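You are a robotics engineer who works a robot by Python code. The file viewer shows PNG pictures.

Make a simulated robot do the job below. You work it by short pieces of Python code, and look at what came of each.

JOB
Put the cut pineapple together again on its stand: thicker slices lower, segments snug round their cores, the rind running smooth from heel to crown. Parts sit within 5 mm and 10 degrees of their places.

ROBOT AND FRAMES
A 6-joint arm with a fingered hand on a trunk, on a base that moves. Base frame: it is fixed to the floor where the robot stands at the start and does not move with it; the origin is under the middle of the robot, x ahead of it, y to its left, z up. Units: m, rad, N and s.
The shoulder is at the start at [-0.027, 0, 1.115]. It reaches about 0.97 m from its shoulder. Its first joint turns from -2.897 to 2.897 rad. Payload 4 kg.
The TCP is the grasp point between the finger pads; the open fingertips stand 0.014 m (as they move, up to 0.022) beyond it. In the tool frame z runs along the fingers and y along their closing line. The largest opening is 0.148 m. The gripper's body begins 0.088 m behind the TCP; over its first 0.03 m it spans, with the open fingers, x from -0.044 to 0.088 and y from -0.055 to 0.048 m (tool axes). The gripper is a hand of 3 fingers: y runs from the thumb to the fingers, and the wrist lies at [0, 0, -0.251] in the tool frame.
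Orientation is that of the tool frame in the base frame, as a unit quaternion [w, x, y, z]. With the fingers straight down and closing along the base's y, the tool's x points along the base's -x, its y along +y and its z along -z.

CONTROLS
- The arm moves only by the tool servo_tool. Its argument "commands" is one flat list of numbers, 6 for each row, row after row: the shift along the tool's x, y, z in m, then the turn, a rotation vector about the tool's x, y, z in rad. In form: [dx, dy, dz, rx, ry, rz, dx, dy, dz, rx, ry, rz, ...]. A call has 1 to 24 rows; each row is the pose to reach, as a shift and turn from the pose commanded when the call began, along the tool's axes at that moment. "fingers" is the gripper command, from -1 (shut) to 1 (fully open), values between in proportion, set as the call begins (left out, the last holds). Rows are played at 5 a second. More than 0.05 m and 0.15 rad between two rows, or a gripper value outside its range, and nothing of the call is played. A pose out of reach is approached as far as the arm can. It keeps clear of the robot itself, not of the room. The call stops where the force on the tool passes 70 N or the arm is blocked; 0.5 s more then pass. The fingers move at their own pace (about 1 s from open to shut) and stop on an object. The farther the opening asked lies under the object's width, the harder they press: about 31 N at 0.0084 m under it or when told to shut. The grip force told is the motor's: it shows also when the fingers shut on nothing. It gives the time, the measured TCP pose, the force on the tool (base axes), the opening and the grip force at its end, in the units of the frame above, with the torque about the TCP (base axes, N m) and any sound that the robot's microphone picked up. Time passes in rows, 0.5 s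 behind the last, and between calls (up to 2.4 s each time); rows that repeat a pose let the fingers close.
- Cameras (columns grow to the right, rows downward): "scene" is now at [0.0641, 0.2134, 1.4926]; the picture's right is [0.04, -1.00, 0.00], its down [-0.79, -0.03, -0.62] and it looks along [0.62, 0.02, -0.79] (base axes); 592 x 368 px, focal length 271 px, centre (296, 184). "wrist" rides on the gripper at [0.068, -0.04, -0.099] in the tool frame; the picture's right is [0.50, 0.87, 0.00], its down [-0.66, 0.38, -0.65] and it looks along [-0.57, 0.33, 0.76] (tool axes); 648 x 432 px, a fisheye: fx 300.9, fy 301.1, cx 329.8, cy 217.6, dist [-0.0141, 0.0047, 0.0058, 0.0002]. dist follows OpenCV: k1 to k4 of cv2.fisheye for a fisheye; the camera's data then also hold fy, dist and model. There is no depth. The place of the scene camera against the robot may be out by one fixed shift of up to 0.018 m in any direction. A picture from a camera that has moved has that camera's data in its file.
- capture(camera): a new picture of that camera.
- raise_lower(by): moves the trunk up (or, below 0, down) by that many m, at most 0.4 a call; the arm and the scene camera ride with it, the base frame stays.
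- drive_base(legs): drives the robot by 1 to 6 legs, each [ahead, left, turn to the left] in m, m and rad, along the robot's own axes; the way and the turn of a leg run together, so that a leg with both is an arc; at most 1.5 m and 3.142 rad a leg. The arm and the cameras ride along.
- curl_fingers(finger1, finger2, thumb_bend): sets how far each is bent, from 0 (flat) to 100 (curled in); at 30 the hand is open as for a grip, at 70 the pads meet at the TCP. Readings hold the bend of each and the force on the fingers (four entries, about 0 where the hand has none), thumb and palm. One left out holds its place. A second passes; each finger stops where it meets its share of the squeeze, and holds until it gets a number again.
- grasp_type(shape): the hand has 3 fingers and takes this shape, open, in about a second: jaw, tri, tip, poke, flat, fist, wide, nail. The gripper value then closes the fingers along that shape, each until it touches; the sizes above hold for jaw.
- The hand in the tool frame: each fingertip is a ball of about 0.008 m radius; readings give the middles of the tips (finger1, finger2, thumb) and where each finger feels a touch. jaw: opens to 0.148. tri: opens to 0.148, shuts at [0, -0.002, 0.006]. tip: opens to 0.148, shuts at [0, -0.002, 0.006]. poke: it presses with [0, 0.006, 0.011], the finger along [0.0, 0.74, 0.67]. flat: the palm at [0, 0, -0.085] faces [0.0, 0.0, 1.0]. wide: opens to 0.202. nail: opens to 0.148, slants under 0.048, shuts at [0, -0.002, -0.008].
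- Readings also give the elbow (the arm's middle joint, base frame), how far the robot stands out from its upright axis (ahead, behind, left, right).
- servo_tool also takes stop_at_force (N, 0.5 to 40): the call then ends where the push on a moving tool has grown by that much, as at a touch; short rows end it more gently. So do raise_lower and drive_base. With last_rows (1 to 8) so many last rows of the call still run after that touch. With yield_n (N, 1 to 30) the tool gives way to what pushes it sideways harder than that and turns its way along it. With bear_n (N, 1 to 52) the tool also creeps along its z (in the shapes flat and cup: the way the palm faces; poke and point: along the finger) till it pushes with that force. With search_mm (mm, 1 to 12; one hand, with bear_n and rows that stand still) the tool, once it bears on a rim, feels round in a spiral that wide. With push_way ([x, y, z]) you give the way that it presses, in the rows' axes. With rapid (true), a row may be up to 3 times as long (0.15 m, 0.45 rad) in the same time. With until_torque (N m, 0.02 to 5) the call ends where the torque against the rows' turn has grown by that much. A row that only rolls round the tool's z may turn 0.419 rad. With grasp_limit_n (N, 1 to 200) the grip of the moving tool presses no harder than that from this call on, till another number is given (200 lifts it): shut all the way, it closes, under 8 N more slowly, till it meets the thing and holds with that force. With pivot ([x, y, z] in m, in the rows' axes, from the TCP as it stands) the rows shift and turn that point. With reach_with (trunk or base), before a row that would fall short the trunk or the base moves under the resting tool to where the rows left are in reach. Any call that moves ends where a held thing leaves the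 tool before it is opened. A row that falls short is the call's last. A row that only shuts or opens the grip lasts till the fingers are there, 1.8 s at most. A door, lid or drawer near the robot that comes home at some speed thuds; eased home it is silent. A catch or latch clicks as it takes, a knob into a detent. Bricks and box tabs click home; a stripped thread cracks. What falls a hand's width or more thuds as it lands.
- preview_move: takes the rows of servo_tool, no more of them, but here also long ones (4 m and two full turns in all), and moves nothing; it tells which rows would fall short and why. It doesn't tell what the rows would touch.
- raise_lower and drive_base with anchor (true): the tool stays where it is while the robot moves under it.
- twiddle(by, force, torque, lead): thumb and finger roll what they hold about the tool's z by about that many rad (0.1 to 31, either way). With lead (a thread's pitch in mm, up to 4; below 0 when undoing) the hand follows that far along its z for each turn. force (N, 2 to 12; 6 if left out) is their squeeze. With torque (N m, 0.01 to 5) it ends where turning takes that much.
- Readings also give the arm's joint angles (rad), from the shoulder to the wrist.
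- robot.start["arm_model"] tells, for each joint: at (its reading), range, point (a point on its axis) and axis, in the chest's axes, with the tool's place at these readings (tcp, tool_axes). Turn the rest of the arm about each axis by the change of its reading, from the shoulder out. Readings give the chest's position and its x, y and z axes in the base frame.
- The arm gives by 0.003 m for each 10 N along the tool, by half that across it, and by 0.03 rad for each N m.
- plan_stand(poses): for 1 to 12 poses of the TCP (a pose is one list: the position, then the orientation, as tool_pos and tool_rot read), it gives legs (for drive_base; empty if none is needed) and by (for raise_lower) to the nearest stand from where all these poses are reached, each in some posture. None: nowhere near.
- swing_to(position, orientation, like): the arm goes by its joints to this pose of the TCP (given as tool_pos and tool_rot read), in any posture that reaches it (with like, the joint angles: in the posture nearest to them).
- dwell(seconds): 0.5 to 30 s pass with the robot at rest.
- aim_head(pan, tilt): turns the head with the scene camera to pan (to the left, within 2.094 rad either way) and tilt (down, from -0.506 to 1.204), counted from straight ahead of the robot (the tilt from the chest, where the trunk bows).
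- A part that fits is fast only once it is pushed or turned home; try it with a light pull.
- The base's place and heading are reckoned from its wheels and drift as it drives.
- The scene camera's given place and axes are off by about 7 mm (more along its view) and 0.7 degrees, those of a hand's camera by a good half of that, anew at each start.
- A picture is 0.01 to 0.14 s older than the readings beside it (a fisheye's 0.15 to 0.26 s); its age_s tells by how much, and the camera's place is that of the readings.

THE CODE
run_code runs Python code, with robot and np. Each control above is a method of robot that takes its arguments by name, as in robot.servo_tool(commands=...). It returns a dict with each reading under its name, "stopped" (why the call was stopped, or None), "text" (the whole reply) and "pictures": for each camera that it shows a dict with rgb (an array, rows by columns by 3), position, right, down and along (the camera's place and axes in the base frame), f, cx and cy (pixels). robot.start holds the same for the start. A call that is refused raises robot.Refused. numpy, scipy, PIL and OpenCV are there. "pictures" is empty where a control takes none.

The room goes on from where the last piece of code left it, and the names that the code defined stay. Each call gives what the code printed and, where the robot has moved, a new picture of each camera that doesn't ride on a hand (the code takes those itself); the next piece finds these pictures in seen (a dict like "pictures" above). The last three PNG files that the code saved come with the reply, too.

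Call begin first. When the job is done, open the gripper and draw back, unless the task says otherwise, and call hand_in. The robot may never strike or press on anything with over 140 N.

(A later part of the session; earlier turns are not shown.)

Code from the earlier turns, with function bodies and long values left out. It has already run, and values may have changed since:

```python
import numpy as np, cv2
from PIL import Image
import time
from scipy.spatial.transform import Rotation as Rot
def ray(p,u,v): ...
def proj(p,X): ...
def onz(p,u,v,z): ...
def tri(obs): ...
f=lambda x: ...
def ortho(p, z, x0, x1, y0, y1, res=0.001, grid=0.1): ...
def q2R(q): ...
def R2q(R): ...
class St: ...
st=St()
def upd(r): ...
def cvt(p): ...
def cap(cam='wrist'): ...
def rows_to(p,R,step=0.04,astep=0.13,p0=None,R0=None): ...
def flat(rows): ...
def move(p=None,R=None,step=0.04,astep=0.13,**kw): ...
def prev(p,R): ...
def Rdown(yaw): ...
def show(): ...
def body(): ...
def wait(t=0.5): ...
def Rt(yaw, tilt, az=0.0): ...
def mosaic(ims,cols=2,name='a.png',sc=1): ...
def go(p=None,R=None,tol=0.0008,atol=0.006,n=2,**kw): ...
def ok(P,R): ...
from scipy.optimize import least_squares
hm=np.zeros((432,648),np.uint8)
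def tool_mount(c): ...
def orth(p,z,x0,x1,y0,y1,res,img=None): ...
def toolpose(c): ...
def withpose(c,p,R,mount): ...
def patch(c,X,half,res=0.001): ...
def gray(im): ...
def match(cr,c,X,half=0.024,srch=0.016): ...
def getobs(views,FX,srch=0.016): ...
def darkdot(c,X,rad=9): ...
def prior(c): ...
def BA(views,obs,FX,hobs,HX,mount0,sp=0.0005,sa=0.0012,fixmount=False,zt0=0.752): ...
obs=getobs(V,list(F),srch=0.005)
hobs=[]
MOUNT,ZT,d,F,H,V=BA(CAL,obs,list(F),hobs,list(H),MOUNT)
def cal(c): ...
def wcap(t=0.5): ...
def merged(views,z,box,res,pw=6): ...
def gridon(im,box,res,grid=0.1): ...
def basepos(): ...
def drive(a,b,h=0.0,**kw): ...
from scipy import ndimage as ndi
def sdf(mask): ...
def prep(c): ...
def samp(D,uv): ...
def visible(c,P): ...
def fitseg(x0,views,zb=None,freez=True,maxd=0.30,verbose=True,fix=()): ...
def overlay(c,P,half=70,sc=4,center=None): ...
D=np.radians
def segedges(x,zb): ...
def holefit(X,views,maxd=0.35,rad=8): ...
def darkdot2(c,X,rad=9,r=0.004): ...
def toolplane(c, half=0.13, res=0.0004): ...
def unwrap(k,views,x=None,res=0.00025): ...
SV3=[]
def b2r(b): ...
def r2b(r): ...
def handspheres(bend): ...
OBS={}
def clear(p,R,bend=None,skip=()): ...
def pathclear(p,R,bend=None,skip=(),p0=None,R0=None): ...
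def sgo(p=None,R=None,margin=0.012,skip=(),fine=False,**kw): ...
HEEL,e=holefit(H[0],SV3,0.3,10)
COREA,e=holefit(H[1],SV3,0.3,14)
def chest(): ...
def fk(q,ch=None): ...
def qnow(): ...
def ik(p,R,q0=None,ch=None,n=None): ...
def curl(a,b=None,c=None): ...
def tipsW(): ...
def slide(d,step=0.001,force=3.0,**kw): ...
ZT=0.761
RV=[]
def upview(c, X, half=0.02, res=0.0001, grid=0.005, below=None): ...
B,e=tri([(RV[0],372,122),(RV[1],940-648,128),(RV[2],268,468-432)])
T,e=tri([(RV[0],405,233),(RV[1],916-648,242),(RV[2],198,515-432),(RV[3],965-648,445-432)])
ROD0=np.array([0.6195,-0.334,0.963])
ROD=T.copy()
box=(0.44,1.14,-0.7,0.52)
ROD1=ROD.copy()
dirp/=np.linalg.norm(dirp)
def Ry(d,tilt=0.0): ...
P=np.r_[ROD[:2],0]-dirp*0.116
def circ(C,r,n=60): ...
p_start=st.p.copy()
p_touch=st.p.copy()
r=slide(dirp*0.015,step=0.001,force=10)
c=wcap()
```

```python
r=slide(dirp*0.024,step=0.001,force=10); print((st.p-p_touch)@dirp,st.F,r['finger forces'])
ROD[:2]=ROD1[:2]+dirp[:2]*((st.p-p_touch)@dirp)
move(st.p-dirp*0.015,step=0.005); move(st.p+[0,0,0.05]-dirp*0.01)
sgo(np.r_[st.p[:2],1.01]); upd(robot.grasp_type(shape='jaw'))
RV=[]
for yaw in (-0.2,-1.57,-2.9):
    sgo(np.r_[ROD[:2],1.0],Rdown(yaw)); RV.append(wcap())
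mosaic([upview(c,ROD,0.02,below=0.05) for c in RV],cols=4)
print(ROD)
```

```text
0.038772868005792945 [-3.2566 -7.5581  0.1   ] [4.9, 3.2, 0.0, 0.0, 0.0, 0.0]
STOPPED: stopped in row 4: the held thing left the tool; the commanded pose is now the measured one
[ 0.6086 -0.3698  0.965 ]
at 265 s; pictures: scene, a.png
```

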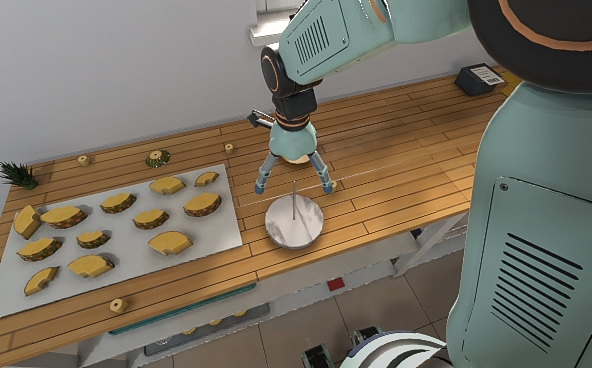

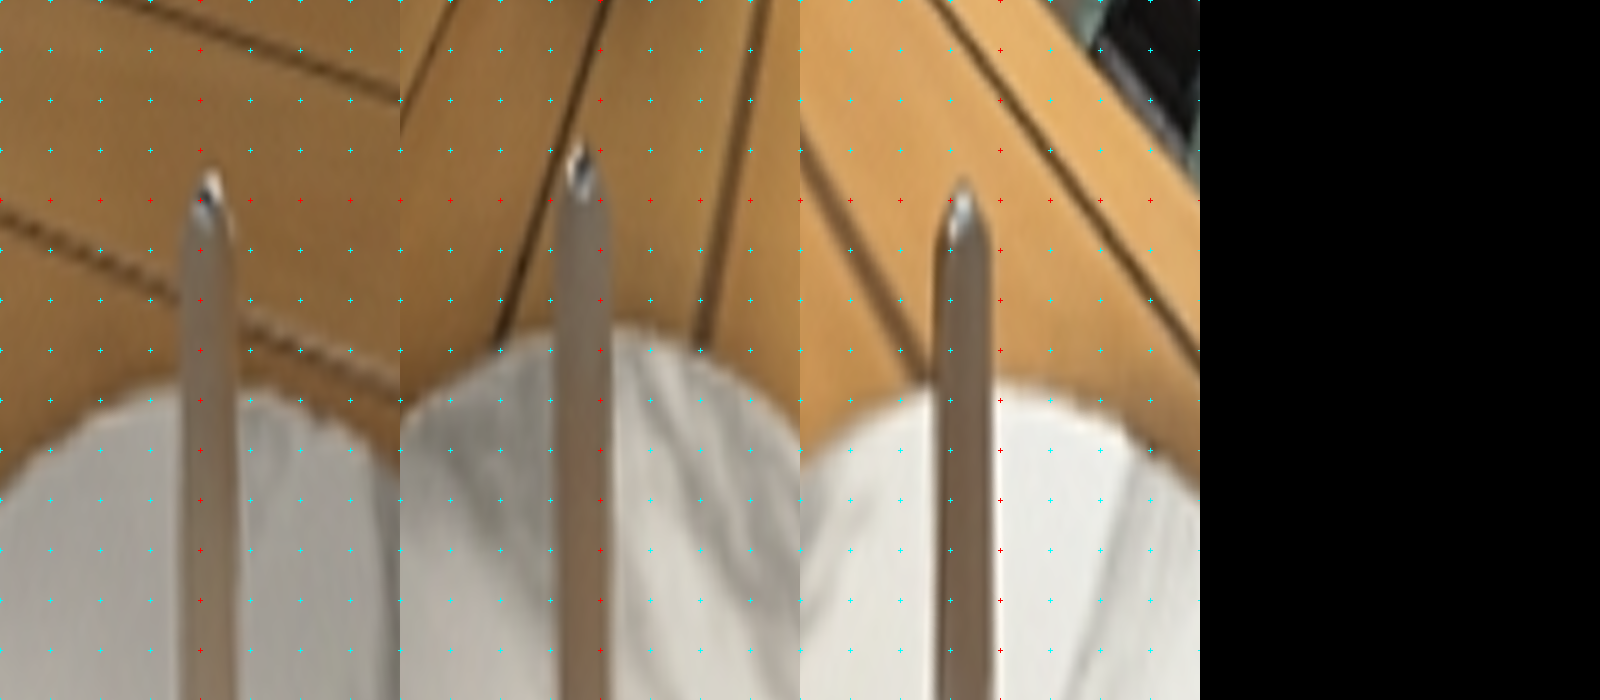

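```python
def rodlat(c,X,z0=-0.030,z1=-0.008,half=0.014,res=0.0001):
    d=np.asarray(X)-c['position']; n=np.array([d[0],d[1],0]); n/=np.linalg.norm(n); rgt=np.array([n[1],-n[0],0])
    g=np.arange(-half,half,res); gz=np.arange(z0,z1,0.0005)
    P=np.asarray(X)+g[None,:,None]*rgt+gz[:,None,None]*np.array([0,0,1.])
    uv=proj(c,P).astype(np.float32); im=cv2.remap(c['rgb'].astype(np.float32),uv[...,0],uv[...,1],cv2.INTER_CUBIC)
    gr=np.linalg.norm(ndi.gaussian_filter1d(im,3,axis=1,order=1),axis=-1); gr=np.sqrt(np.median(gr,0))
    best=(0,0,0)
    for w in range(52,66):
        sc=gr[:-w]*gr[w:]; i=sc.argmax()
        if sc[i]>best[0]: best=(sc[i],g[i]+w*res/2,w*res)
    Q=np.asarray(X)+rgt*best[1]; d=Q-c['position']; n=np.array([d[0],d[1]]); n/=np.linalg.norm(n); rg=np.array([n[1],-n[0]])
    return rg,rg@Q[:2],best
def rodfit(views,X,**kw):
    o=[rodlat(c,X,**kw) for c in views]; A=np.array([q[0] for q in o]); b=np.array([q[1] for q in o])
    xy=np.linalg.lstsq(np.r_[A,1e-3*np.eye(2)],np.r_[b,1e-3*np.asarray(X[:2])],rcond=None)[0]
    print('rod',xy,'resid mm',((A@xy-b)*1000).round(2),'score',[round(float(q[2][0]),1) for q in o],'w',[round(q[2][2]*1000,1) for q in o])
    return xy
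ROD[:2]=rodfit(RV,ROD); ROD[:2]=rodfit(RV,ROD); ROD[2]=0.9665
rodfit(RV,ROD,z0=-0.17,z1=-0.12)
mosaic([upview(c,ROD,0.02,below=0.02) for c in RV],cols=4)
print('from first',np.linalg.norm(ROD[:2]-ROD0[:2]),'from second',np.linalg.norm(ROD[:2]-ROD1[:2]))
sgo((0.75,-0.45,1.0),Rdown(-1.57))
HV=[]
for P,R in [((0.84,-0.46,0.86),Rdown(-2.4)),((0.83,-0.46,0.85),Rdown(-0.7)),((0.818,-0.461,0.82),Ry([1,0],D(6)))]:
    sgo(P,R); HV.append(wcap())
HEEL,e=holefit(HEEL,HV,0.3,10); print(HEEL,e); show()
mosaic([overlay(c,circ(HEEL,0.0645),150,2) for c in HV],cols=3,name='b.png')
```

```text
rod [ 0.6116 -0.3708] resid mm [ 0.89 -0.47  0.9 ] score [4.9, 7.8, 18.2] w [5.4, 5.9, 5.9]
rod [ 0.6116 -0.3708] resid mm [ 0.83 -0.44  0.83] score [1.9, 7.2, 20.3] w [6.1, 6.1, 5.8]
rod [ 0.6111 -0.3708] resid mm [ 0.53 -0.28  0.54] score [4.6, 5.3, 4.2] w [5.8, 5.8, 6.3]
from first 0.037614586648475466 from second 0.038869667061021275
[ 0.8645 -0.4613  0.7873] [array([-0.3,  0.3]), array([-0.4,  0.6]), array([ 0.2, -0.8])]
p [ 0.8173 -0.4626  0.8199] z-axis [ 0.0994  0.0014 -0.995 ] y-axis [0.995  0.0017 0.0994] F [-0.8814  0.4724  0.2   ] w 0.1478 gf 0.1 bend [30.0, 30.0, 30.0] q [0.023, 0.892, 0.0, 1.286, 0.014, 0.723, -0.038]
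at 276 s; pictures: scene, a.png, b.png
```

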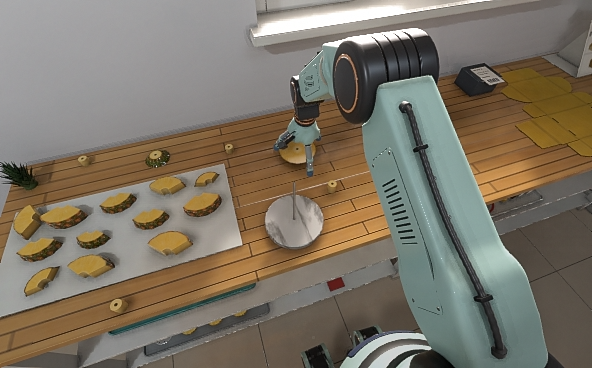

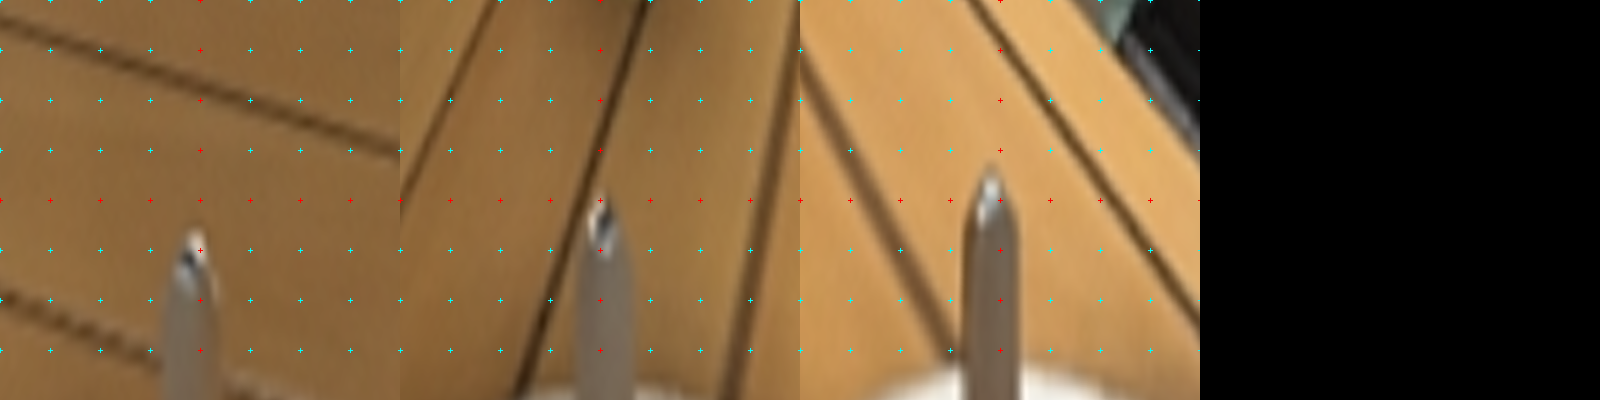

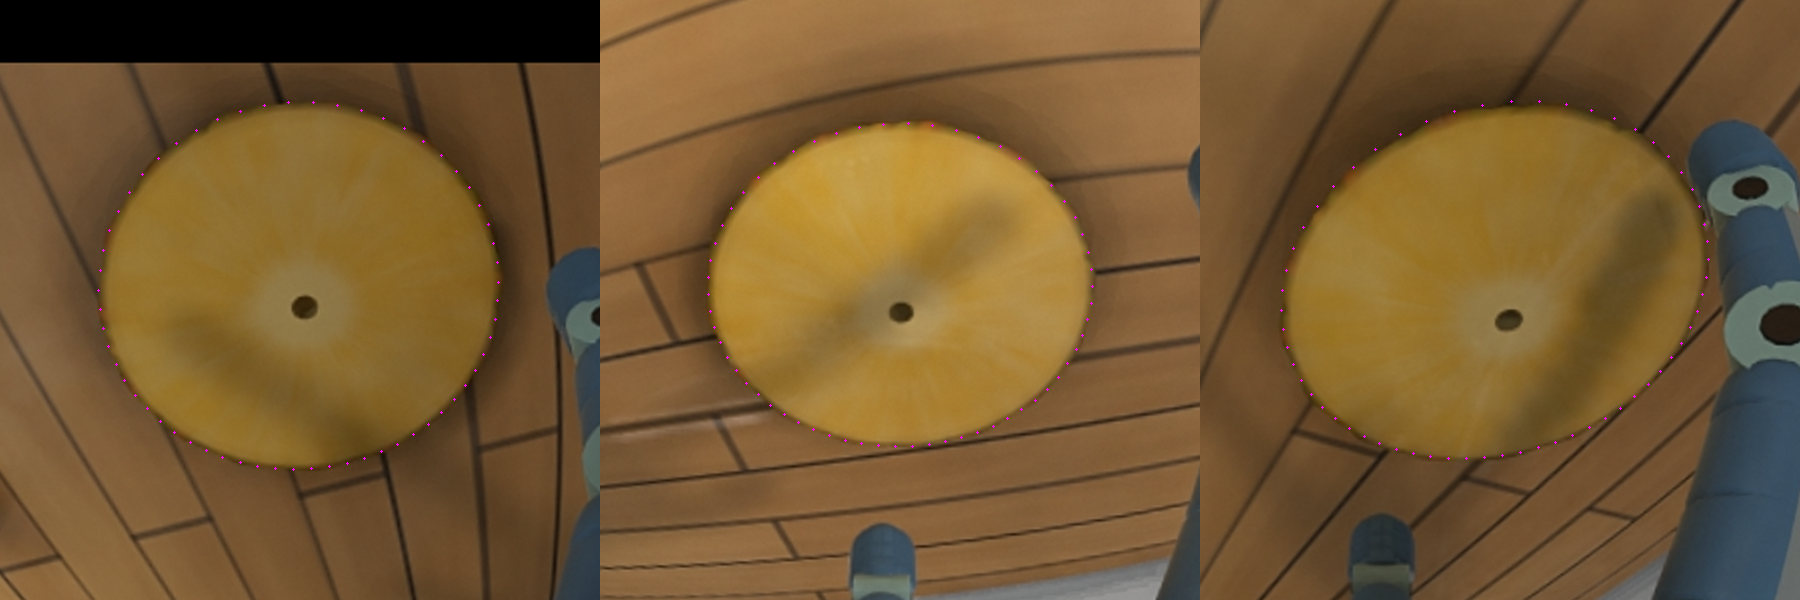

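```python
OBS['heel']=(HEEL,.066,.788)
sgo((0.80,-0.48,0.88),Rdown(-1.57))
CV=[]
sgo((0.70,-0.53,0.86),Rdown(0.8))
for yaw,z in [(0.8,0.83),(-0.2,0.82),(-1.2,0.83),(-2.2,0.82),(-3.2,0.83),(-4.2,0.82)]:
    sgo((0.686,-0.52,z),Rdown(yaw),margin=0.008); CV.append(wcap())
sgo((0.69,-0.53,1.02),Rdown(-4.2))
RV2=[]
for yaw,z in [(-4.2,0.995),(-3.4,1.0),(-2.4,0.995),(-1.2,1.0),(-0.2,0.995),(0.9,1.0)]:
    sgo(np.r_[ROD[:2],z],Rdown(yaw)); RV2.append(wcap())
print(holefit(COREA,CV,0.3,10))
rodfit(RV2,ROD)
mosaic([upview(c,ROD,0.015,below=0.02) for c in RV2],cols=6)
c=RV2[0]
Pt=c['tp2']+c['tips']@c['tR2'].T
mosaic([overlay(c,Pt[i:i+1],40,8) for i in range(3)],cols=3,name='b.png')
```

```text
(array([ 0.6859, -0.5195,  0.7956]), [array([-1.7,  0.1]), array([-1.8, -0.2])])
rod [ 0.6099 -0.3721] resid mm [1.18 1.35 1.65 1.47 1.54 1.84] score [3.7, 10.2, 7.5, 2.6, 2.1, 4.9] w [5.5, 5.8, 5.7, 6.2, 6.3, 5.3]
at 311 s; pictures: scene, a.png, b.png
```

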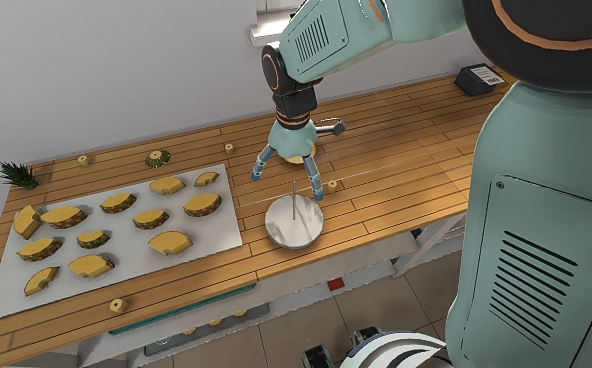

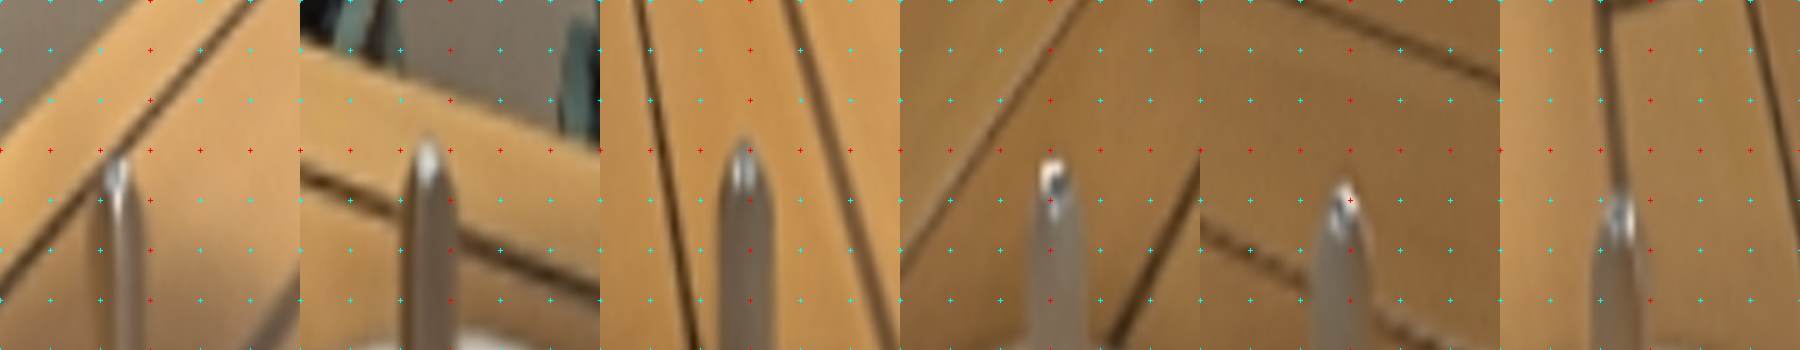

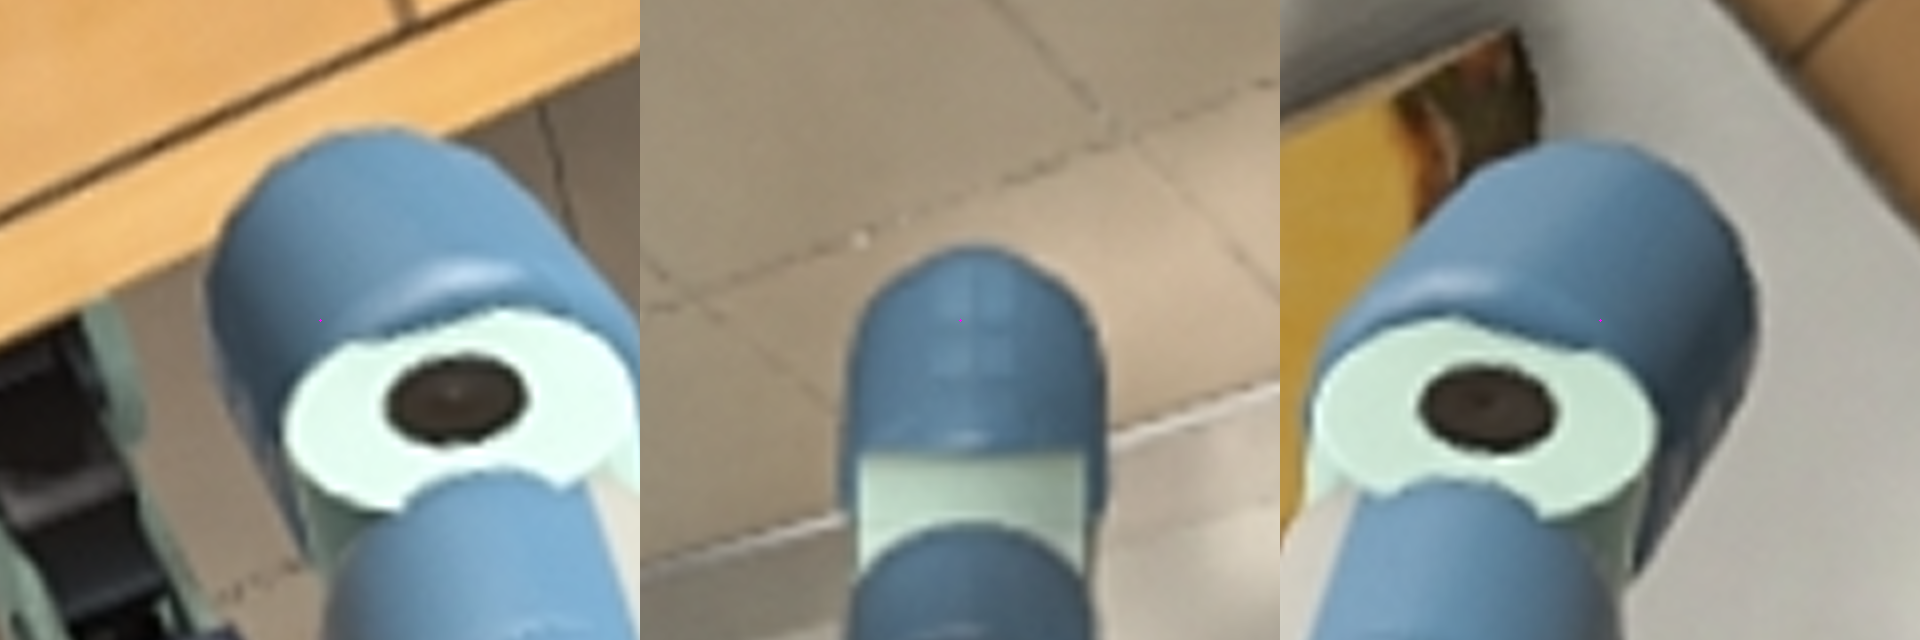

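```python
from scipy.sparse import lil_matrix
def BA2(views,obs,X0,plane,mount0,sp=0.0005,sa=0.0012,fixmount=False,ztouch=0.761):
    # obs: (view,point,uv,sigma); plane: bool per point (lies on the table top)
    pri=[prior(c) for c in views]; nv=len(views); npt=len(X0); plane=np.array(plane)
    byv=[[o for o in obs if o[0]==i] for i in range(nv)]
    def unpack(x):
        m=mount0 if fixmount else x[:6]; d=x[7:7+6*nv].reshape(nv,6); X=x[7+6*nv:].reshape(npt,3)
        V=[withpose(c,pri[i][0]+d[i,:3],Rot.from_rotvec(d[i,3:]).as_matrix()@pri[i][1],m) for i,c in enumerate(views)]
        return m,x[6],d,X,V
    idx=[np.array([o[1] for o in b],int) for b in byv]; UV=[np.array([o[2] for o in b]).reshape(-1,2) for b in byv]; SG=[np.array([o[3] for o in b]) for b in byv]
    def res(x):
        m,zt,d,X,V=unpack(x)
        r=[((proj(V[i],X[idx[i]])-UV[i])/SG[i][:,None]).ravel() for i in range(nv)]
        return np.r_[np.concatenate(r),(d/np.r_[[sp]*3,[sa]*3]).ravel(),x[:3]/0.005,x[3:6]/0.01,(X-X0).ravel()/0.1,(X[plane,2]-zt)/0.0003,(zt-ztouch)/0.0007]
    x0=np.r_[mount0,ztouch,np.zeros(6*nv),np.array(X0).ravel()]
    so=least_squares(res,x0,loss='soft_l1',f_scale=2,x_scale=0.001,max_nfev=15)
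    m,zt,d,X,V=unpack(so.x); n=2*len(obs); cov=np.linalg.pinv(so.jac.T@so.jac)
    print('mount',m,'sd',np.sqrt(np.diag(cov))[:7],'zt',zt,'res med',np.median(abs(so.fun[:n])),'max',abs(so.fun[:n]).max(),'pose rms',d[:,:3].std(),d[:,3:].std())
    return m,zt,d,X,V
G2=SV3[:6]+HV+CV+RV+RV2
views=list(V)+G2; n1=len(V)
X0=list(F)+list(H); plane=[True]*len(F)+[False]*len(H); plane[9]=plane[10]=plane[13]=False
ob=[(i,k,uv,0.3) for i,k,uv,_ in obs]+[(i,len(F)+k,uv,0.3) for i,k,uv in hobs]
F2=[np.r_[f[:2]+[0.002,-0.001],0.761] for f in F]+[np.array([0.802,-0.556,0.761])]
for k in(9,10): F2[k][2]=0.766
o2=getobs(G2,F2,srch=0.006); b=len(X0); X0+=F2; plane+=[k not in(9,10,13) for k in range(len(F2))]
ob+=[(n1+i,b+k,uv,0.4) for i,k,uv,_ in o2]
b=len(X0); X0+=[HEEL,COREA,ROD.copy()]; plane+=[False]*3
for k,X in enumerate([HEEL,COREA]):
    for i,c in enumerate(G2):
        if np.linalg.norm(c['position']-X)<0.4:
            uv=darkdot2(c,X,8)
            if uv is not None: ob.append((n1+i,b+k,uv,0.4))
for j,(u,v) in enumerate([(119,157),(427,135),(744,137),(1054,158),(1345,181),(1622,188)]):
    c=RV2[j]; d=ROD-c['position']; n=np.array([d[0],d[1],0]); n/=np.linalg.norm(n); rgt=np.array([n[1],-n[0],0])
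    lat=rodlat(c,ROD)[2][1]
    ob.append((len(views)-6+j,b+2,proj(c,ROD+rgt*lat+[0,0,(150-v)*1e-4]),0.4))
print(len(ob),len(views),len(X0)); t=time.time()
MOUNT2,zt,d,X,VV=BA2(views,ob,np.array(X0),plane,MOUNT); print(time.time()-t)
print(X[-3:]); print(X[len(F):len(F)+6])
```

```text
231 38 40
mount [ 0.0012  0.0028 -0.0017 -0.0012 -0.003   0.0026] sd [0.0002 0.0002 0.0006 0.0007 0.0006 0.0007 0.0006] zt 0.7611846949141917 res med 0.26571436256161246 max 5.85794385878998 pose rms 0.00036375387918278763 0.0005641206847324361
15.149572849273682
[[ 0.8635 -0.462   0.7862]
 [ 0.6855 -0.5192  0.7946]
 [ 0.6105 -0.3721  0.9646]]
[[ 0.862  -0.4601  0.7862]
 [ 0.6836 -0.5172  0.7942]
 [ 0.9476 -0.2364  0.7815]
 [ 0.9858  0.0079  0.7808]
 [ 0.5114  0.1016  0.788 ]
 [ 1.0323  0.237   0.7878]]
at 311 s; pictures: none, as the robot has not moved
```

```python
MOUNT=MOUNT2.copy(); HEEL=X[-3].copy(); COREA=X[-2].copy(); ROD=X[-1].copy()
def hold(n=2,**kw): return upd(robot.servo_tool(commands=[0.0]*(6*n),**kw))
def fshow():
    r=st.r; print('bend',r['bend'],'ff',r['finger forces'],'gf',r['gripper_force'],'F',st.F,'tips',r['fingertips'],{k:v for k,v in r.items() if 'touch' in k or 'feel' in k})
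RH=Ry([1,0],D(6))
sgo((0.74,-0.44,1.0),Rdown(-0.7)); sgo((0.8175,-0.462,0.83),RH)
curl(20,20,57)
PG=np.array([HEEL[0]-0.046-0.0006,HEEL[1],0.7800])
sgo(PG+[0,0,0.025],RH,fine=True,margin=0.003); c=wcap()
print(onz(c,*darkdot2(c,HEEL,8),HEEL[2]),HEEL); print(clear(PG,RH)['heel'],clear(PG,RH)['table'])
r=slide(PG-st.p,step=0.0015,force=3); show(); fshow(); print(tipsW())
c=wcap(); mosaic([c['rgb']],cols=1,sc=2)
```

```text
[ 0.8636 -0.4614  0.7862] [ 0.8635 -0.462   0.7862]
0.003382526009265448 -0.00031353546053547454
p [ 0.8167 -0.4613  0.7818] z-axis [ 0.1068 -0.0035 -0.9943] y-axis [0.9943 0.0002 0.1068] F [ 0.6106 -0.5542  0.    ] w 0.0975 gf 0.1 bend [20.0, 21.0, 57.0] q [0.019, 0.96, 0.0, 1.274, 0.002, 0.66, -0.026]
bend [20.0, 21.0, 57.0] ff [0.0, 0.0, 0.1, 0.0, 0.1, 0.0] gf 0.1 F [ 0.6106 -0.5542  0.    ] tips [[0.0816, 0.0466, 0.0002], [-0.0806, 0.0459, -0.0002], [0.0003, -0.0305, 0.0036]] {}
[[ 0.8631 -0.3797  0.7863]
 [ 0.8623 -0.5419  0.7872]
 [ 0.7868 -0.4611  0.775 ]]
at 324 s; pictures: scene, a.png
```

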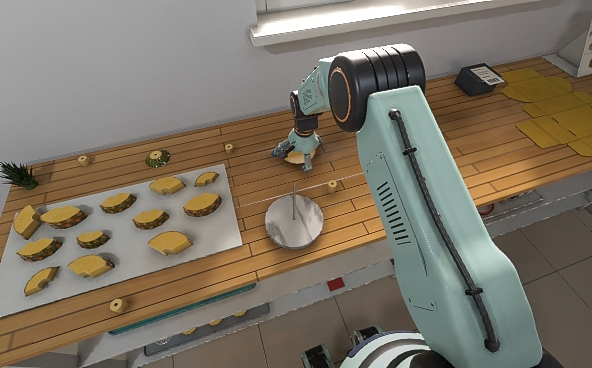

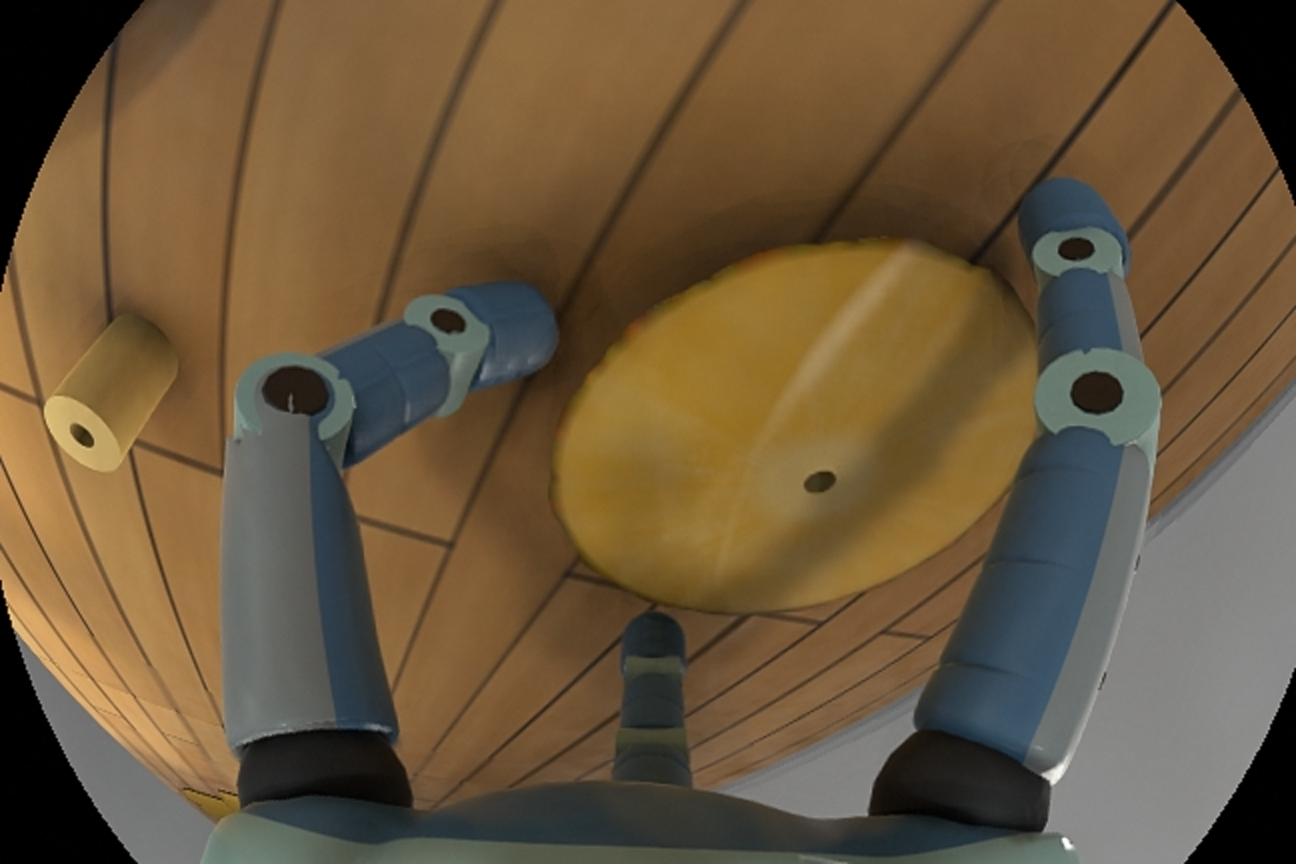

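```python
r=slide([0,0,-0.002],step=0.001,force=3,grasp_limit_n=16); show(); fshow()
upd(robot.curl_fingers(finger1=27,finger2=27)); fshow()
r=upd(robot.curl_fingers(finger1=38,finger2=38)); fshow(); print(r['text'])
print(tipsW())
c=wcap(); mosaic([c['rgb']],cols=1,sc=2); print(onz(c,*darkdot2(c,HEEL,12),HEEL[2]))
```

```text
p [ 0.8158 -0.4613  0.7803] z-axis [ 0.1068 -0.0035 -0.9943] y-axis [0.9943 0.0002 0.1068] F [-0.1636  0.5415  0.    ] w 0.0958 gf 0.1 bend [20.0, 21.0, 56.0] q [0.019, 0.963, 0.0, 1.274, 0.002, 0.658, -0.026]
bend [20.0, 21.0, 56.0] ff [0.0, 0.1, 0.0, 0.1, 0.0, 0.0] gf 0.1 F [-0.1636  0.5415  0.    ] tips [[0.0816, 0.0466, 0.0002], [-0.0806, 0.0459, -0.0002], [-0.0005, -0.0284, 0.0025]] {}
bend [27.0, 26.0, 56.0] ff [0.0, 0.1, 0.0, 0.0, 0.0, 0.1] gf 0.3 F [-0.5697  0.4188  0.6   ] tips [[0.0743, 0.0427, 0.004], [-0.0758, 0.0424, 0.0041], [0.0001, -0.0305, 0.0035]] {}
bend [30.0, 30.0, 56.0] ff [1.4, 1.8, 0.0, 0.0, 0.0, 0.0] gf 1.4 F [-0.0346  0.3589 -0.1   ] tips [[0.0723, 0.0412, 0.0047], [-0.0718, 0.0413, 0.004], [0.0003, -0.0305, 0.0055]] {'touch': [[0.0645, 0.0407, -0.0021], [-0.0647, 0.0416, -0.001], None]}
time_s: 326.6
tool_pos: [0.9371, -0.0213, 0.7803]
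tool_rot: [0.029, 0.513, 0.856, 0.045]
wrist_force: [-0.2, 0.3, -0.1]
mean force: [0.28, 0.24, -0.09]
ft_torque: [0.03, 0.04, -0.02]
width: 0.0861
gripper_force: 1.4
shape: fingers
bend: [30.0, 30.0, 56.0]
finger forces: [1.4, 1.8, 0.0, 0.0, 0.0, 0.0]
fingertips: [[0.0723, 0.0412, 0.0047], [-0.0718, 0.0413, 0.004], [0.0003, -0.0305, 0.0055]]
touch: [[0.0645, 0.0407, -0.0021], [-0.0647, 0.0416, -0.001], -]
joint angles: [0.019, 0.963, 0.0, 1.274, 0.002, 0.658, -0.026]
elbow: [0.673, -0.1553, 1.252]
trunk travel left (down, up): [-0.268, 0.049]
robot x, y, heading: [0.3832, -0.2994, 0.49]
stands out: [0.672, 0.283, 0.351, 0.26]
chest position: [0.3354, -0.3264, 1.1221]
chest axes: [[0.8748, 0.4639, -0.1396], [-0.4685, 0.8835, 0.0001], [0.1234, 0.0654, 0.9902]]
head pan, tilt: [-0.3, 0.949]
[[ 0.8574 -0.3892  0.7798]
 [ 0.8573 -0.5333  0.781 ]
 [ 0.7862 -0.4611  0.7716]]
[ 0.8629 -0.4614  0.7862]
at 327 s; pictures: scene, a.png
```

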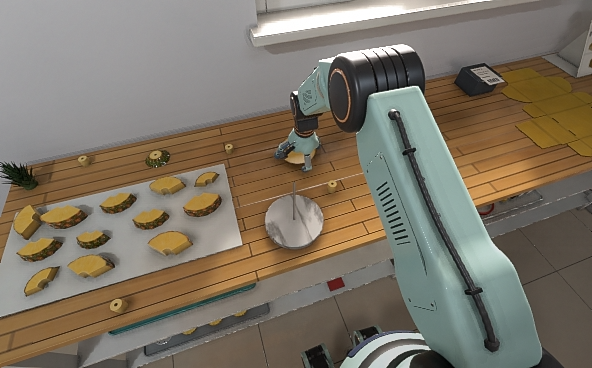

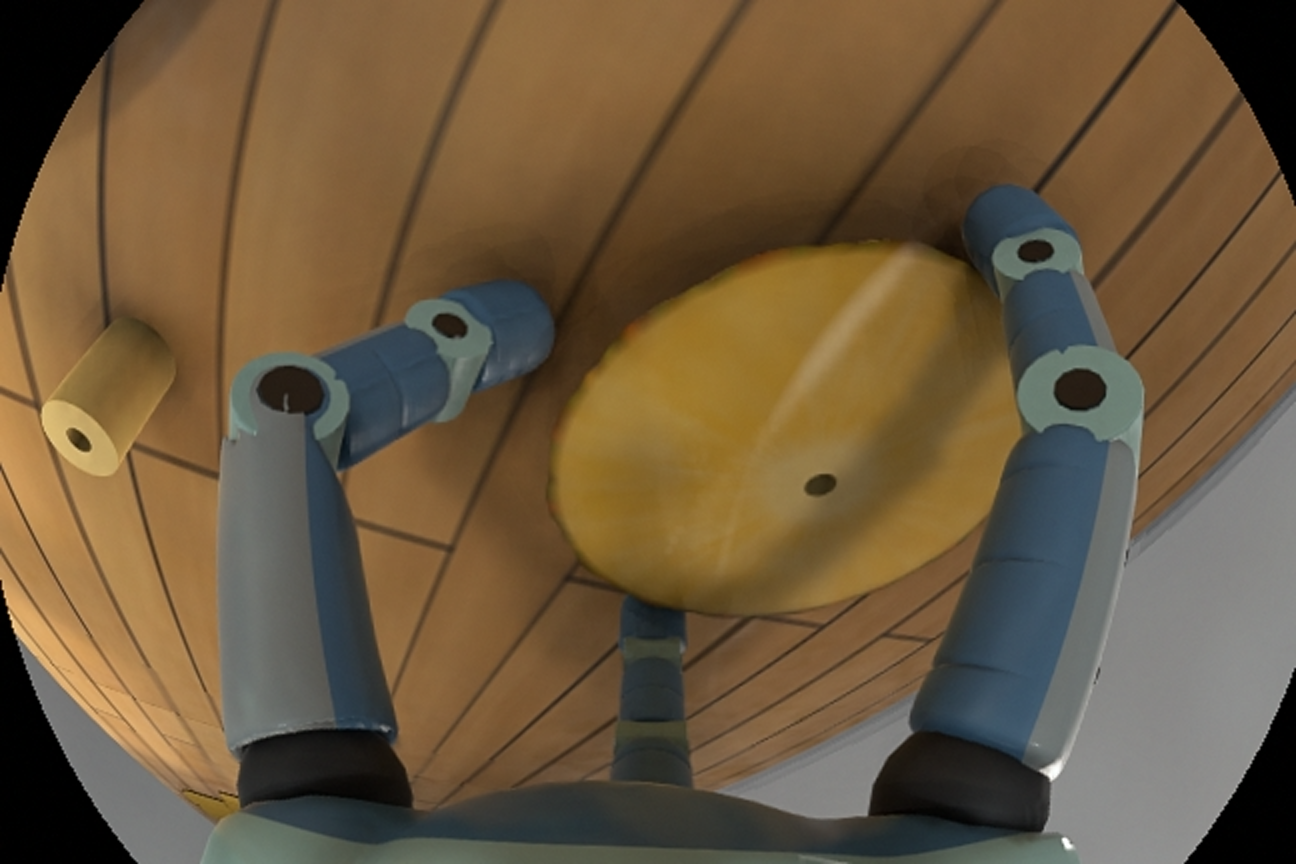

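```python
upd(robot.curl_fingers(finger1=22,finger2=22,thumb_bend=54)); fshow()
RH=Ry([1,0],D(8.5))
PG=np.array([0.8630-0.0415,-0.4614,0.7797])
go(PG+[0,0,0.004],RH); show(); fshow(); print(tipsW())
r=slide(PG-st.p,step=0.001,force=3); show(); fshow(); print(tipsW())
upd(robot.curl_fingers(finger1=28,finger2=28)); fshow()
r=upd(robot.curl_fingers(finger1=45,finger2=45)); fshow()
wait(1.5); fshow(); print(tipsW())
c=wcap(); mosaic([c['rgb']],cols=1,sc=2); print(onz(c,*darkdot2(c,HEEL,12),HEEL[2]))
```

```text
bend [22.0, 22.0, 54.0] ff [0.0, 0.0, 0.0, 0.0, 0.0, 0.0] gf 0.1 F [ 0.0063  0.2235 -0.6   ] tips [[0.0796, 0.046, 0.0004], [-0.0802, 0.0458, 0.0013], [-0.0001, -0.033, 0.0027]] {}
p [ 0.8204 -0.4625  0.7822] z-axis [ 0.1539 -0.0007 -0.9881] y-axis [0.9881 0.0025 0.1539] F [-0.3589 -0.0346  0.1   ] w 0.0963 gf 0.0 bend [22.0, 22.0, 54.0] q [0.021, 0.946, 0.0, 1.311, 0.012, 0.59, -0.035]
bend [22.0, 22.0, 54.0] ff [0.1, 0.1, 0.0, 0.0, 0.0, 0.1] gf 0.0 F [-0.3589 -0.0346  0.1   ] tips [[0.0791, 0.0463, 0.0012], [-0.0793, 0.0461, 0.001], [-0.0001, -0.033, 0.0027]] {}
[[ 0.8662 -0.3833  0.7881]
 [ 0.8663 -0.5417  0.7884]
 [ 0.7882 -0.4627  0.7745]]
p [ 0.8231 -0.4603  0.7797] z-axis [ 0.1538 -0.0008 -0.9881] y-axis [0.9881 0.0008 0.1538] F [-0.1164  0.6297  0.    ] w 0.0963 gf 0.1 bend [22.0, 22.0, 54.0] q [0.021, 0.953, 0.0, 1.302, 0.01, 0.593, -0.033]
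bend [22.0, 22.0, 54.0] ff [0.0, 0.0, 0.1, 0.1, 0.0, 0.0] gf 0.1 F [-0.1164  0.6297  0.    ] tips [[0.0791, 0.0463, 0.0012], [-0.0793, 0.0461, 0.001], [-0.0001, -0.033, 0.0027]] {}
[[ 0.869  -0.3812  0.7856]
 [ 0.8688 -0.5396  0.7859]
 [ 0.7909 -0.4604  0.772 ]]
bend [28.0, 28.0, 54.0] ff [0.2, 0.1, 0.1, 0.0, 0.0, 0.0] gf 0.2 F [ 0.8941 -0.0254  0.2   ] tips [[0.0726, 0.0414, 0.0044], [-0.0742, 0.0417, 0.0053], [-0.0004, -0.0352, 0.0043]] {}
bend [31.0, 31.0, 54.0] ff [5.0, 4.6, 0.1, 0.0, 0.0, 0.0] gf 5.1 F [-0.0155  1.0294  1.5   ] tips [[0.0703, 0.0393, 0.0062], [-0.0702, 0.0389, 0.0057], [0.0002, -0.0341, 0.0055]] {'touch': [[0.0639, 0.0396, 0.0009], [-0.0646, 0.0377, 0.0015], None]}
bend [31.0, 31.0, 54.0] ff [4.9, 4.4, 0.0, 0.1, 0.1, 0.0] gf 4.6 F [ 1.1994 -0.3025  1.    ] tips [[0.0696, 0.0382, 0.0067], [-0.0702, 0.0389, 0.0057], [-0.0004, -0.0349, 0.005]] {'touch': [[0.0629, 0.0389, 0.0015], [-0.0627, 0.0381, 0.0009], None]}
[[ 0.8619 -0.3905  0.7794]
 [ 0.8625 -0.5303  0.7807]
 [ 0.7895 -0.4606  0.7697]]
[ 0.8612 -0.4605  0.7862]
at 335 s; pictures: scene, a.png
```

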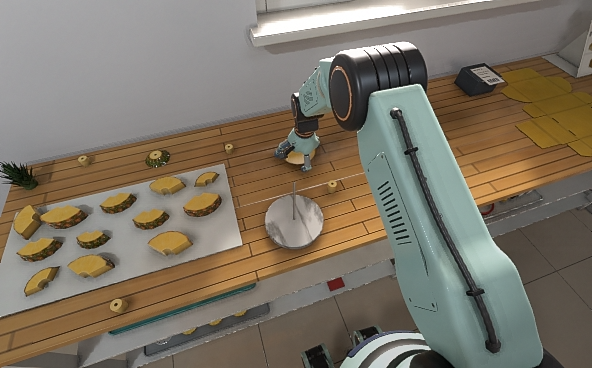

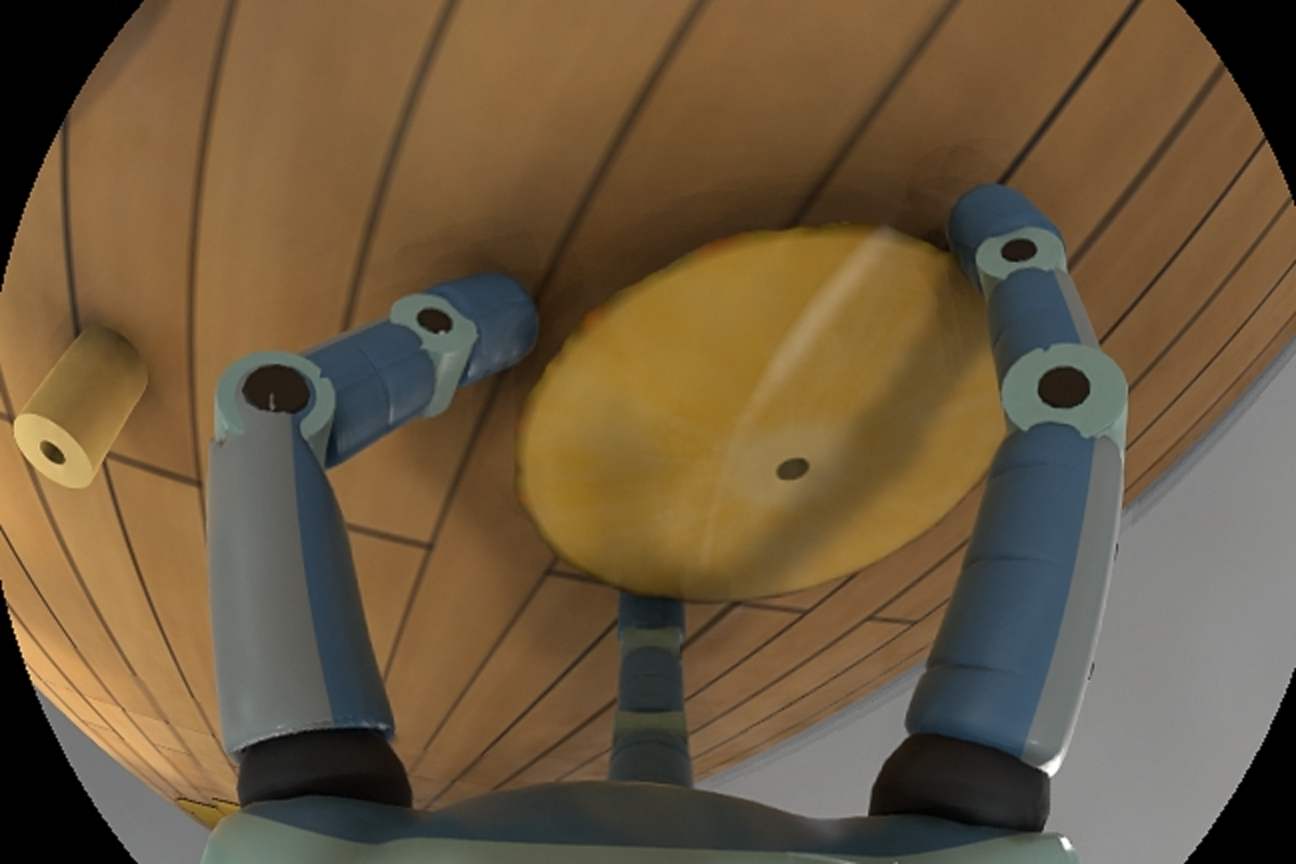

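```python
hold(1,grasp_limit_n=24)
upd(robot.curl_fingers(finger1=50,finger2=50)); fshow()
for b in (58,60,61,62,63):
    r=upd(robot.curl_fingers(thumb_bend=b)); 
    print(b,r['finger forces'],r['fingertips'][2])
    if r['finger forces'][2]>0.25 or r['finger forces'][4]>0.25: break
c0=wcap(); fshow(); F0=np.array(wait(1.5)['mean force']); print(F0)
r=move(st.p+[0,0,0.015],step=0.004); fshow(); print(wait(1.5)['mean force'])
c=wcap(); mosaic([c0['rgb'],c['rgb']],cols=2,sc=1.4); show()
```

```text
bend [32.0, 32.0, 54.0] ff [3.6, 3.5, 0.1, 0.0, 0.0, 0.1] gf 3.4 F [-0.0346  0.3589  0.1   ] tips [[0.0689, 0.038, 0.0054], [-0.0691, 0.037, 0.0058], [-0.0001, -0.0332, 0.0027]] {'touch': [[0.0637, 0.0402, 0.0004], [-0.063, 0.0367, -0.0002], None]}
58 [3.9, 3.9, 0.0, 0.1, 0.3, 0.0] [0.0005, -0.0324, 0.0064]
bend [32.0, 33.0, 58.0] ff [3.9, 3.8, 0.0, 0.0, 0.0, 0.0] gf 3.9 F [ 0.019   0.6706 -0.2   ] tips [[0.0695, 0.0359, 0.0055], [-0.0689, 0.0366, 0.0048], [-0.0006, -0.0315, 0.0063]] {'touch': [[0.063, 0.0366, -0.0004], [-0.0629, 0.0361, -0.0012], None]}
[-0.15 -0.15 -0.12]
bend [33.0, 33.0, 57.0] ff [4.0, 4.0, 0.1, 0.1, 0.0, 0.0] gf 4.0 F [-0.4661 -0.6579 -2.6   ] tips [[0.0686, 0.0358, 0.0043], [-0.0689, 0.0366, 0.0048], [-0.0009, -0.0318, 0.0064]] {'touch': [[0.063, 0.0375, -0.0012], [-0.0627, 0.0343, -0.0021], None]}
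[0.02, 0.04, -2.53]
p [ 0.8218 -0.461   0.7942] z-axis [ 0.1494 -0.0011 -0.9888] y-axis [0.9888 0.0008 0.1494] F [ 0.1826  0.129  -2.6   ] w 0.0814 gf 4.3 bend [33.0, 33.0, 57.0] q [0.021, 0.925, 0.0, 1.312, 0.01, 0.613, -0.033]
at 343 s; pictures: scene, a.png
```

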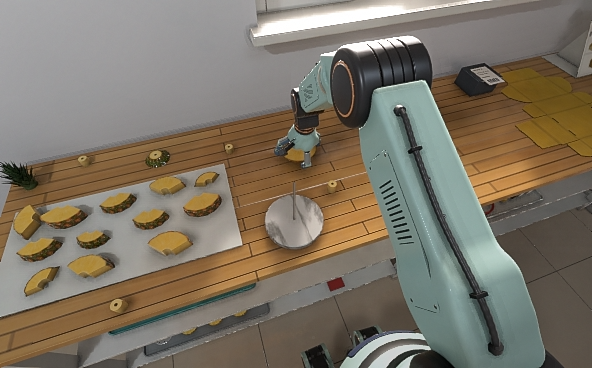

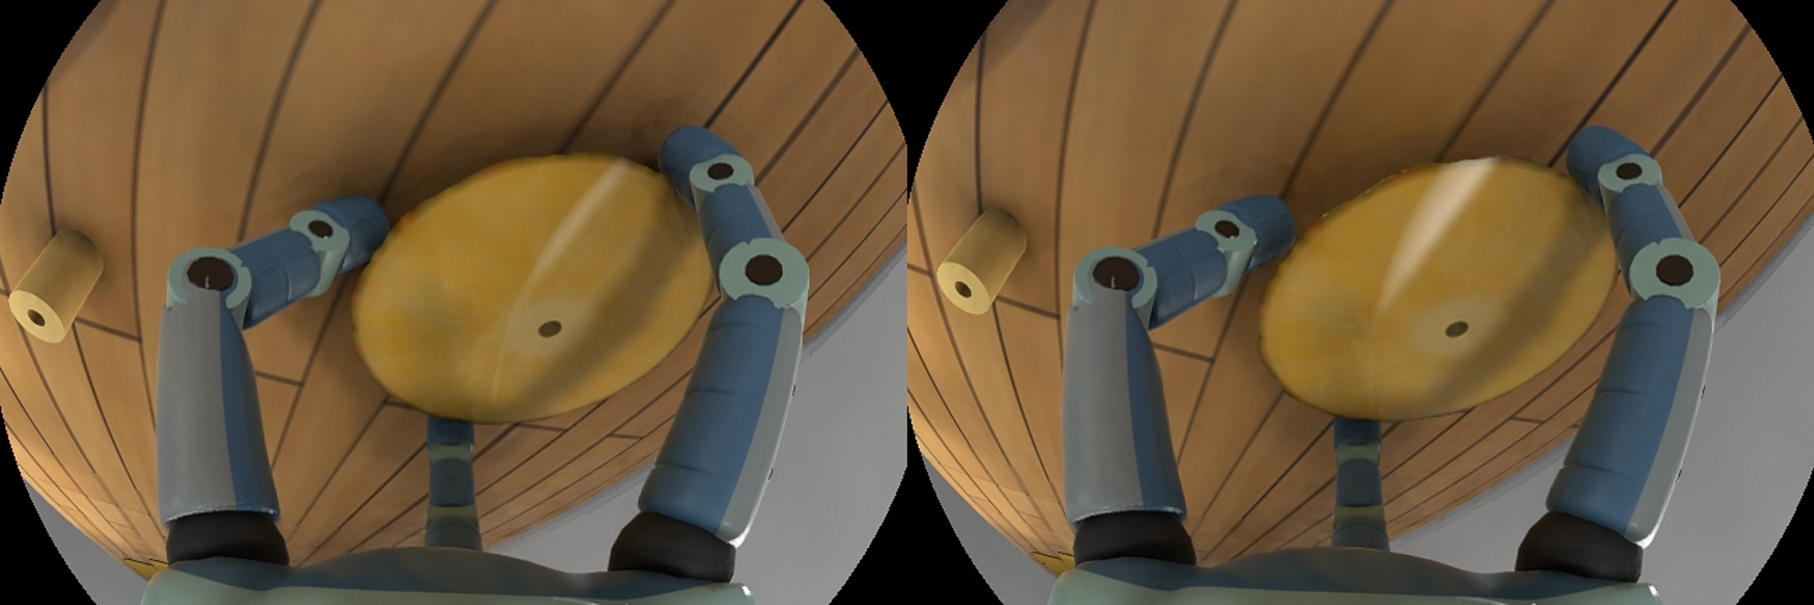

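```python
def edgefind(c,uv,nrm,feat,rng=6,sign=-1):
    t=np.arange(-rng,rng+.01,0.25); P=uv[:,None,:]+t[None,:,None]*nrm[:,None,:]
    v=ndi.map_coordinates(feat,[P[...,1],P[...,0]],order=1,mode='nearest'); g=sign*ndi.gaussian_filter1d(v,2.5,axis=1,order=1)*4
    i=g.argmax(1); return uv+t[i][:,None]*nrm,g[np.arange(len(i)),i]
def bluemask(c,it=3):
    im=c['rgb'].astype(float); m=(im[...,2]>im[...,0]*1.02)&(im[...,2]>im[...,1]*0.98)&(im[...,2]-im[...,0]>8)
    return ndi.binary_dilation(ndi.binary_opening(m,iterations=1),iterations=it)
def discpts(x,r,n=90):
    a=np.linspace(0,2*np.pi,n,endpoint=False); Rm=Rot.from_rotvec([x[3],x[4],0]).as_matrix()
    return x[:3]+r*np.stack([np.cos(a),np.sin(a),0*a],-1)@Rm.T
def discfit(c,C,r,tilt=(0,0),rngs=(14,6,3),hole=True,thr=3,zprior=0.01):
    x=np.r_[C,tilt]; feat=c['rgb'][...,1].astype(float); bm=bluemask(c)
    h=darkdot2(c|{'hm':np.zeros_like(hm)},C,12) if hole else None
    for rng in rngs:
        uv=proj(c,discpts(x,r)); tg=np.roll(uv,-1,0)-np.roll(uv,1,0); n=np.c_[tg[:,1],-tg[:,0]]; n/=np.linalg.norm(n,axis=1)[:,None]; n*=np.sign(((uv-uv.mean(0))*n).sum(1))[:,None]
        e,g=edgefind(c,uv,n,feat,rng); okk=(g>thr)&~bm[np.clip(e[:,1].astype(int),0,431),np.clip(e[:,0].astype(int),0,647)]
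        def res(z):
            rr=((proj(c,discpts(z,r))-e)*n).sum(1)[okk]
            return np.r_[rr,(proj(c,z[:3])-h)*3 if h is not None else [],(z[2]-C[2])/zprior]
        so=least_squares(res,x,loss='cauchy',f_scale=0.7,x_scale=[.001]*3+[.01]*2); x=so.x
    return x,np.median(abs(so.fun)),okk.sum()
def intool(c,X): return c['tR2'].T@(X-c['tp2'])
x0,e,n=discfit(c0,np.array([0.862,-0.4605,0.7862]),0.0628); print(x0,e,n,intool(c0,x0[:3]))
x1,e,n=discfit(c,np.array([0.862,-0.4605,0.7862+0.0145]),0.0628); print(x1,e,n,intool(c,x1[:3]))
mosaic([overlay(c0,discpts(x0,0.0628),150,3),overlay(c,discpts(x1,0.0628),150,3)])
```

```text
[ 0.8574 -0.4631  0.7859  0.0154 -0.0278] 0.42213467403919486 88 [-0.0012  0.0353 -0.0003]
[ 0.8571 -0.4623  0.8028  0.0107 -0.0309] 0.9614841947649295 66 [-0.0013  0.0364 -0.003 ]
at 343 s; pictures: a.png
```

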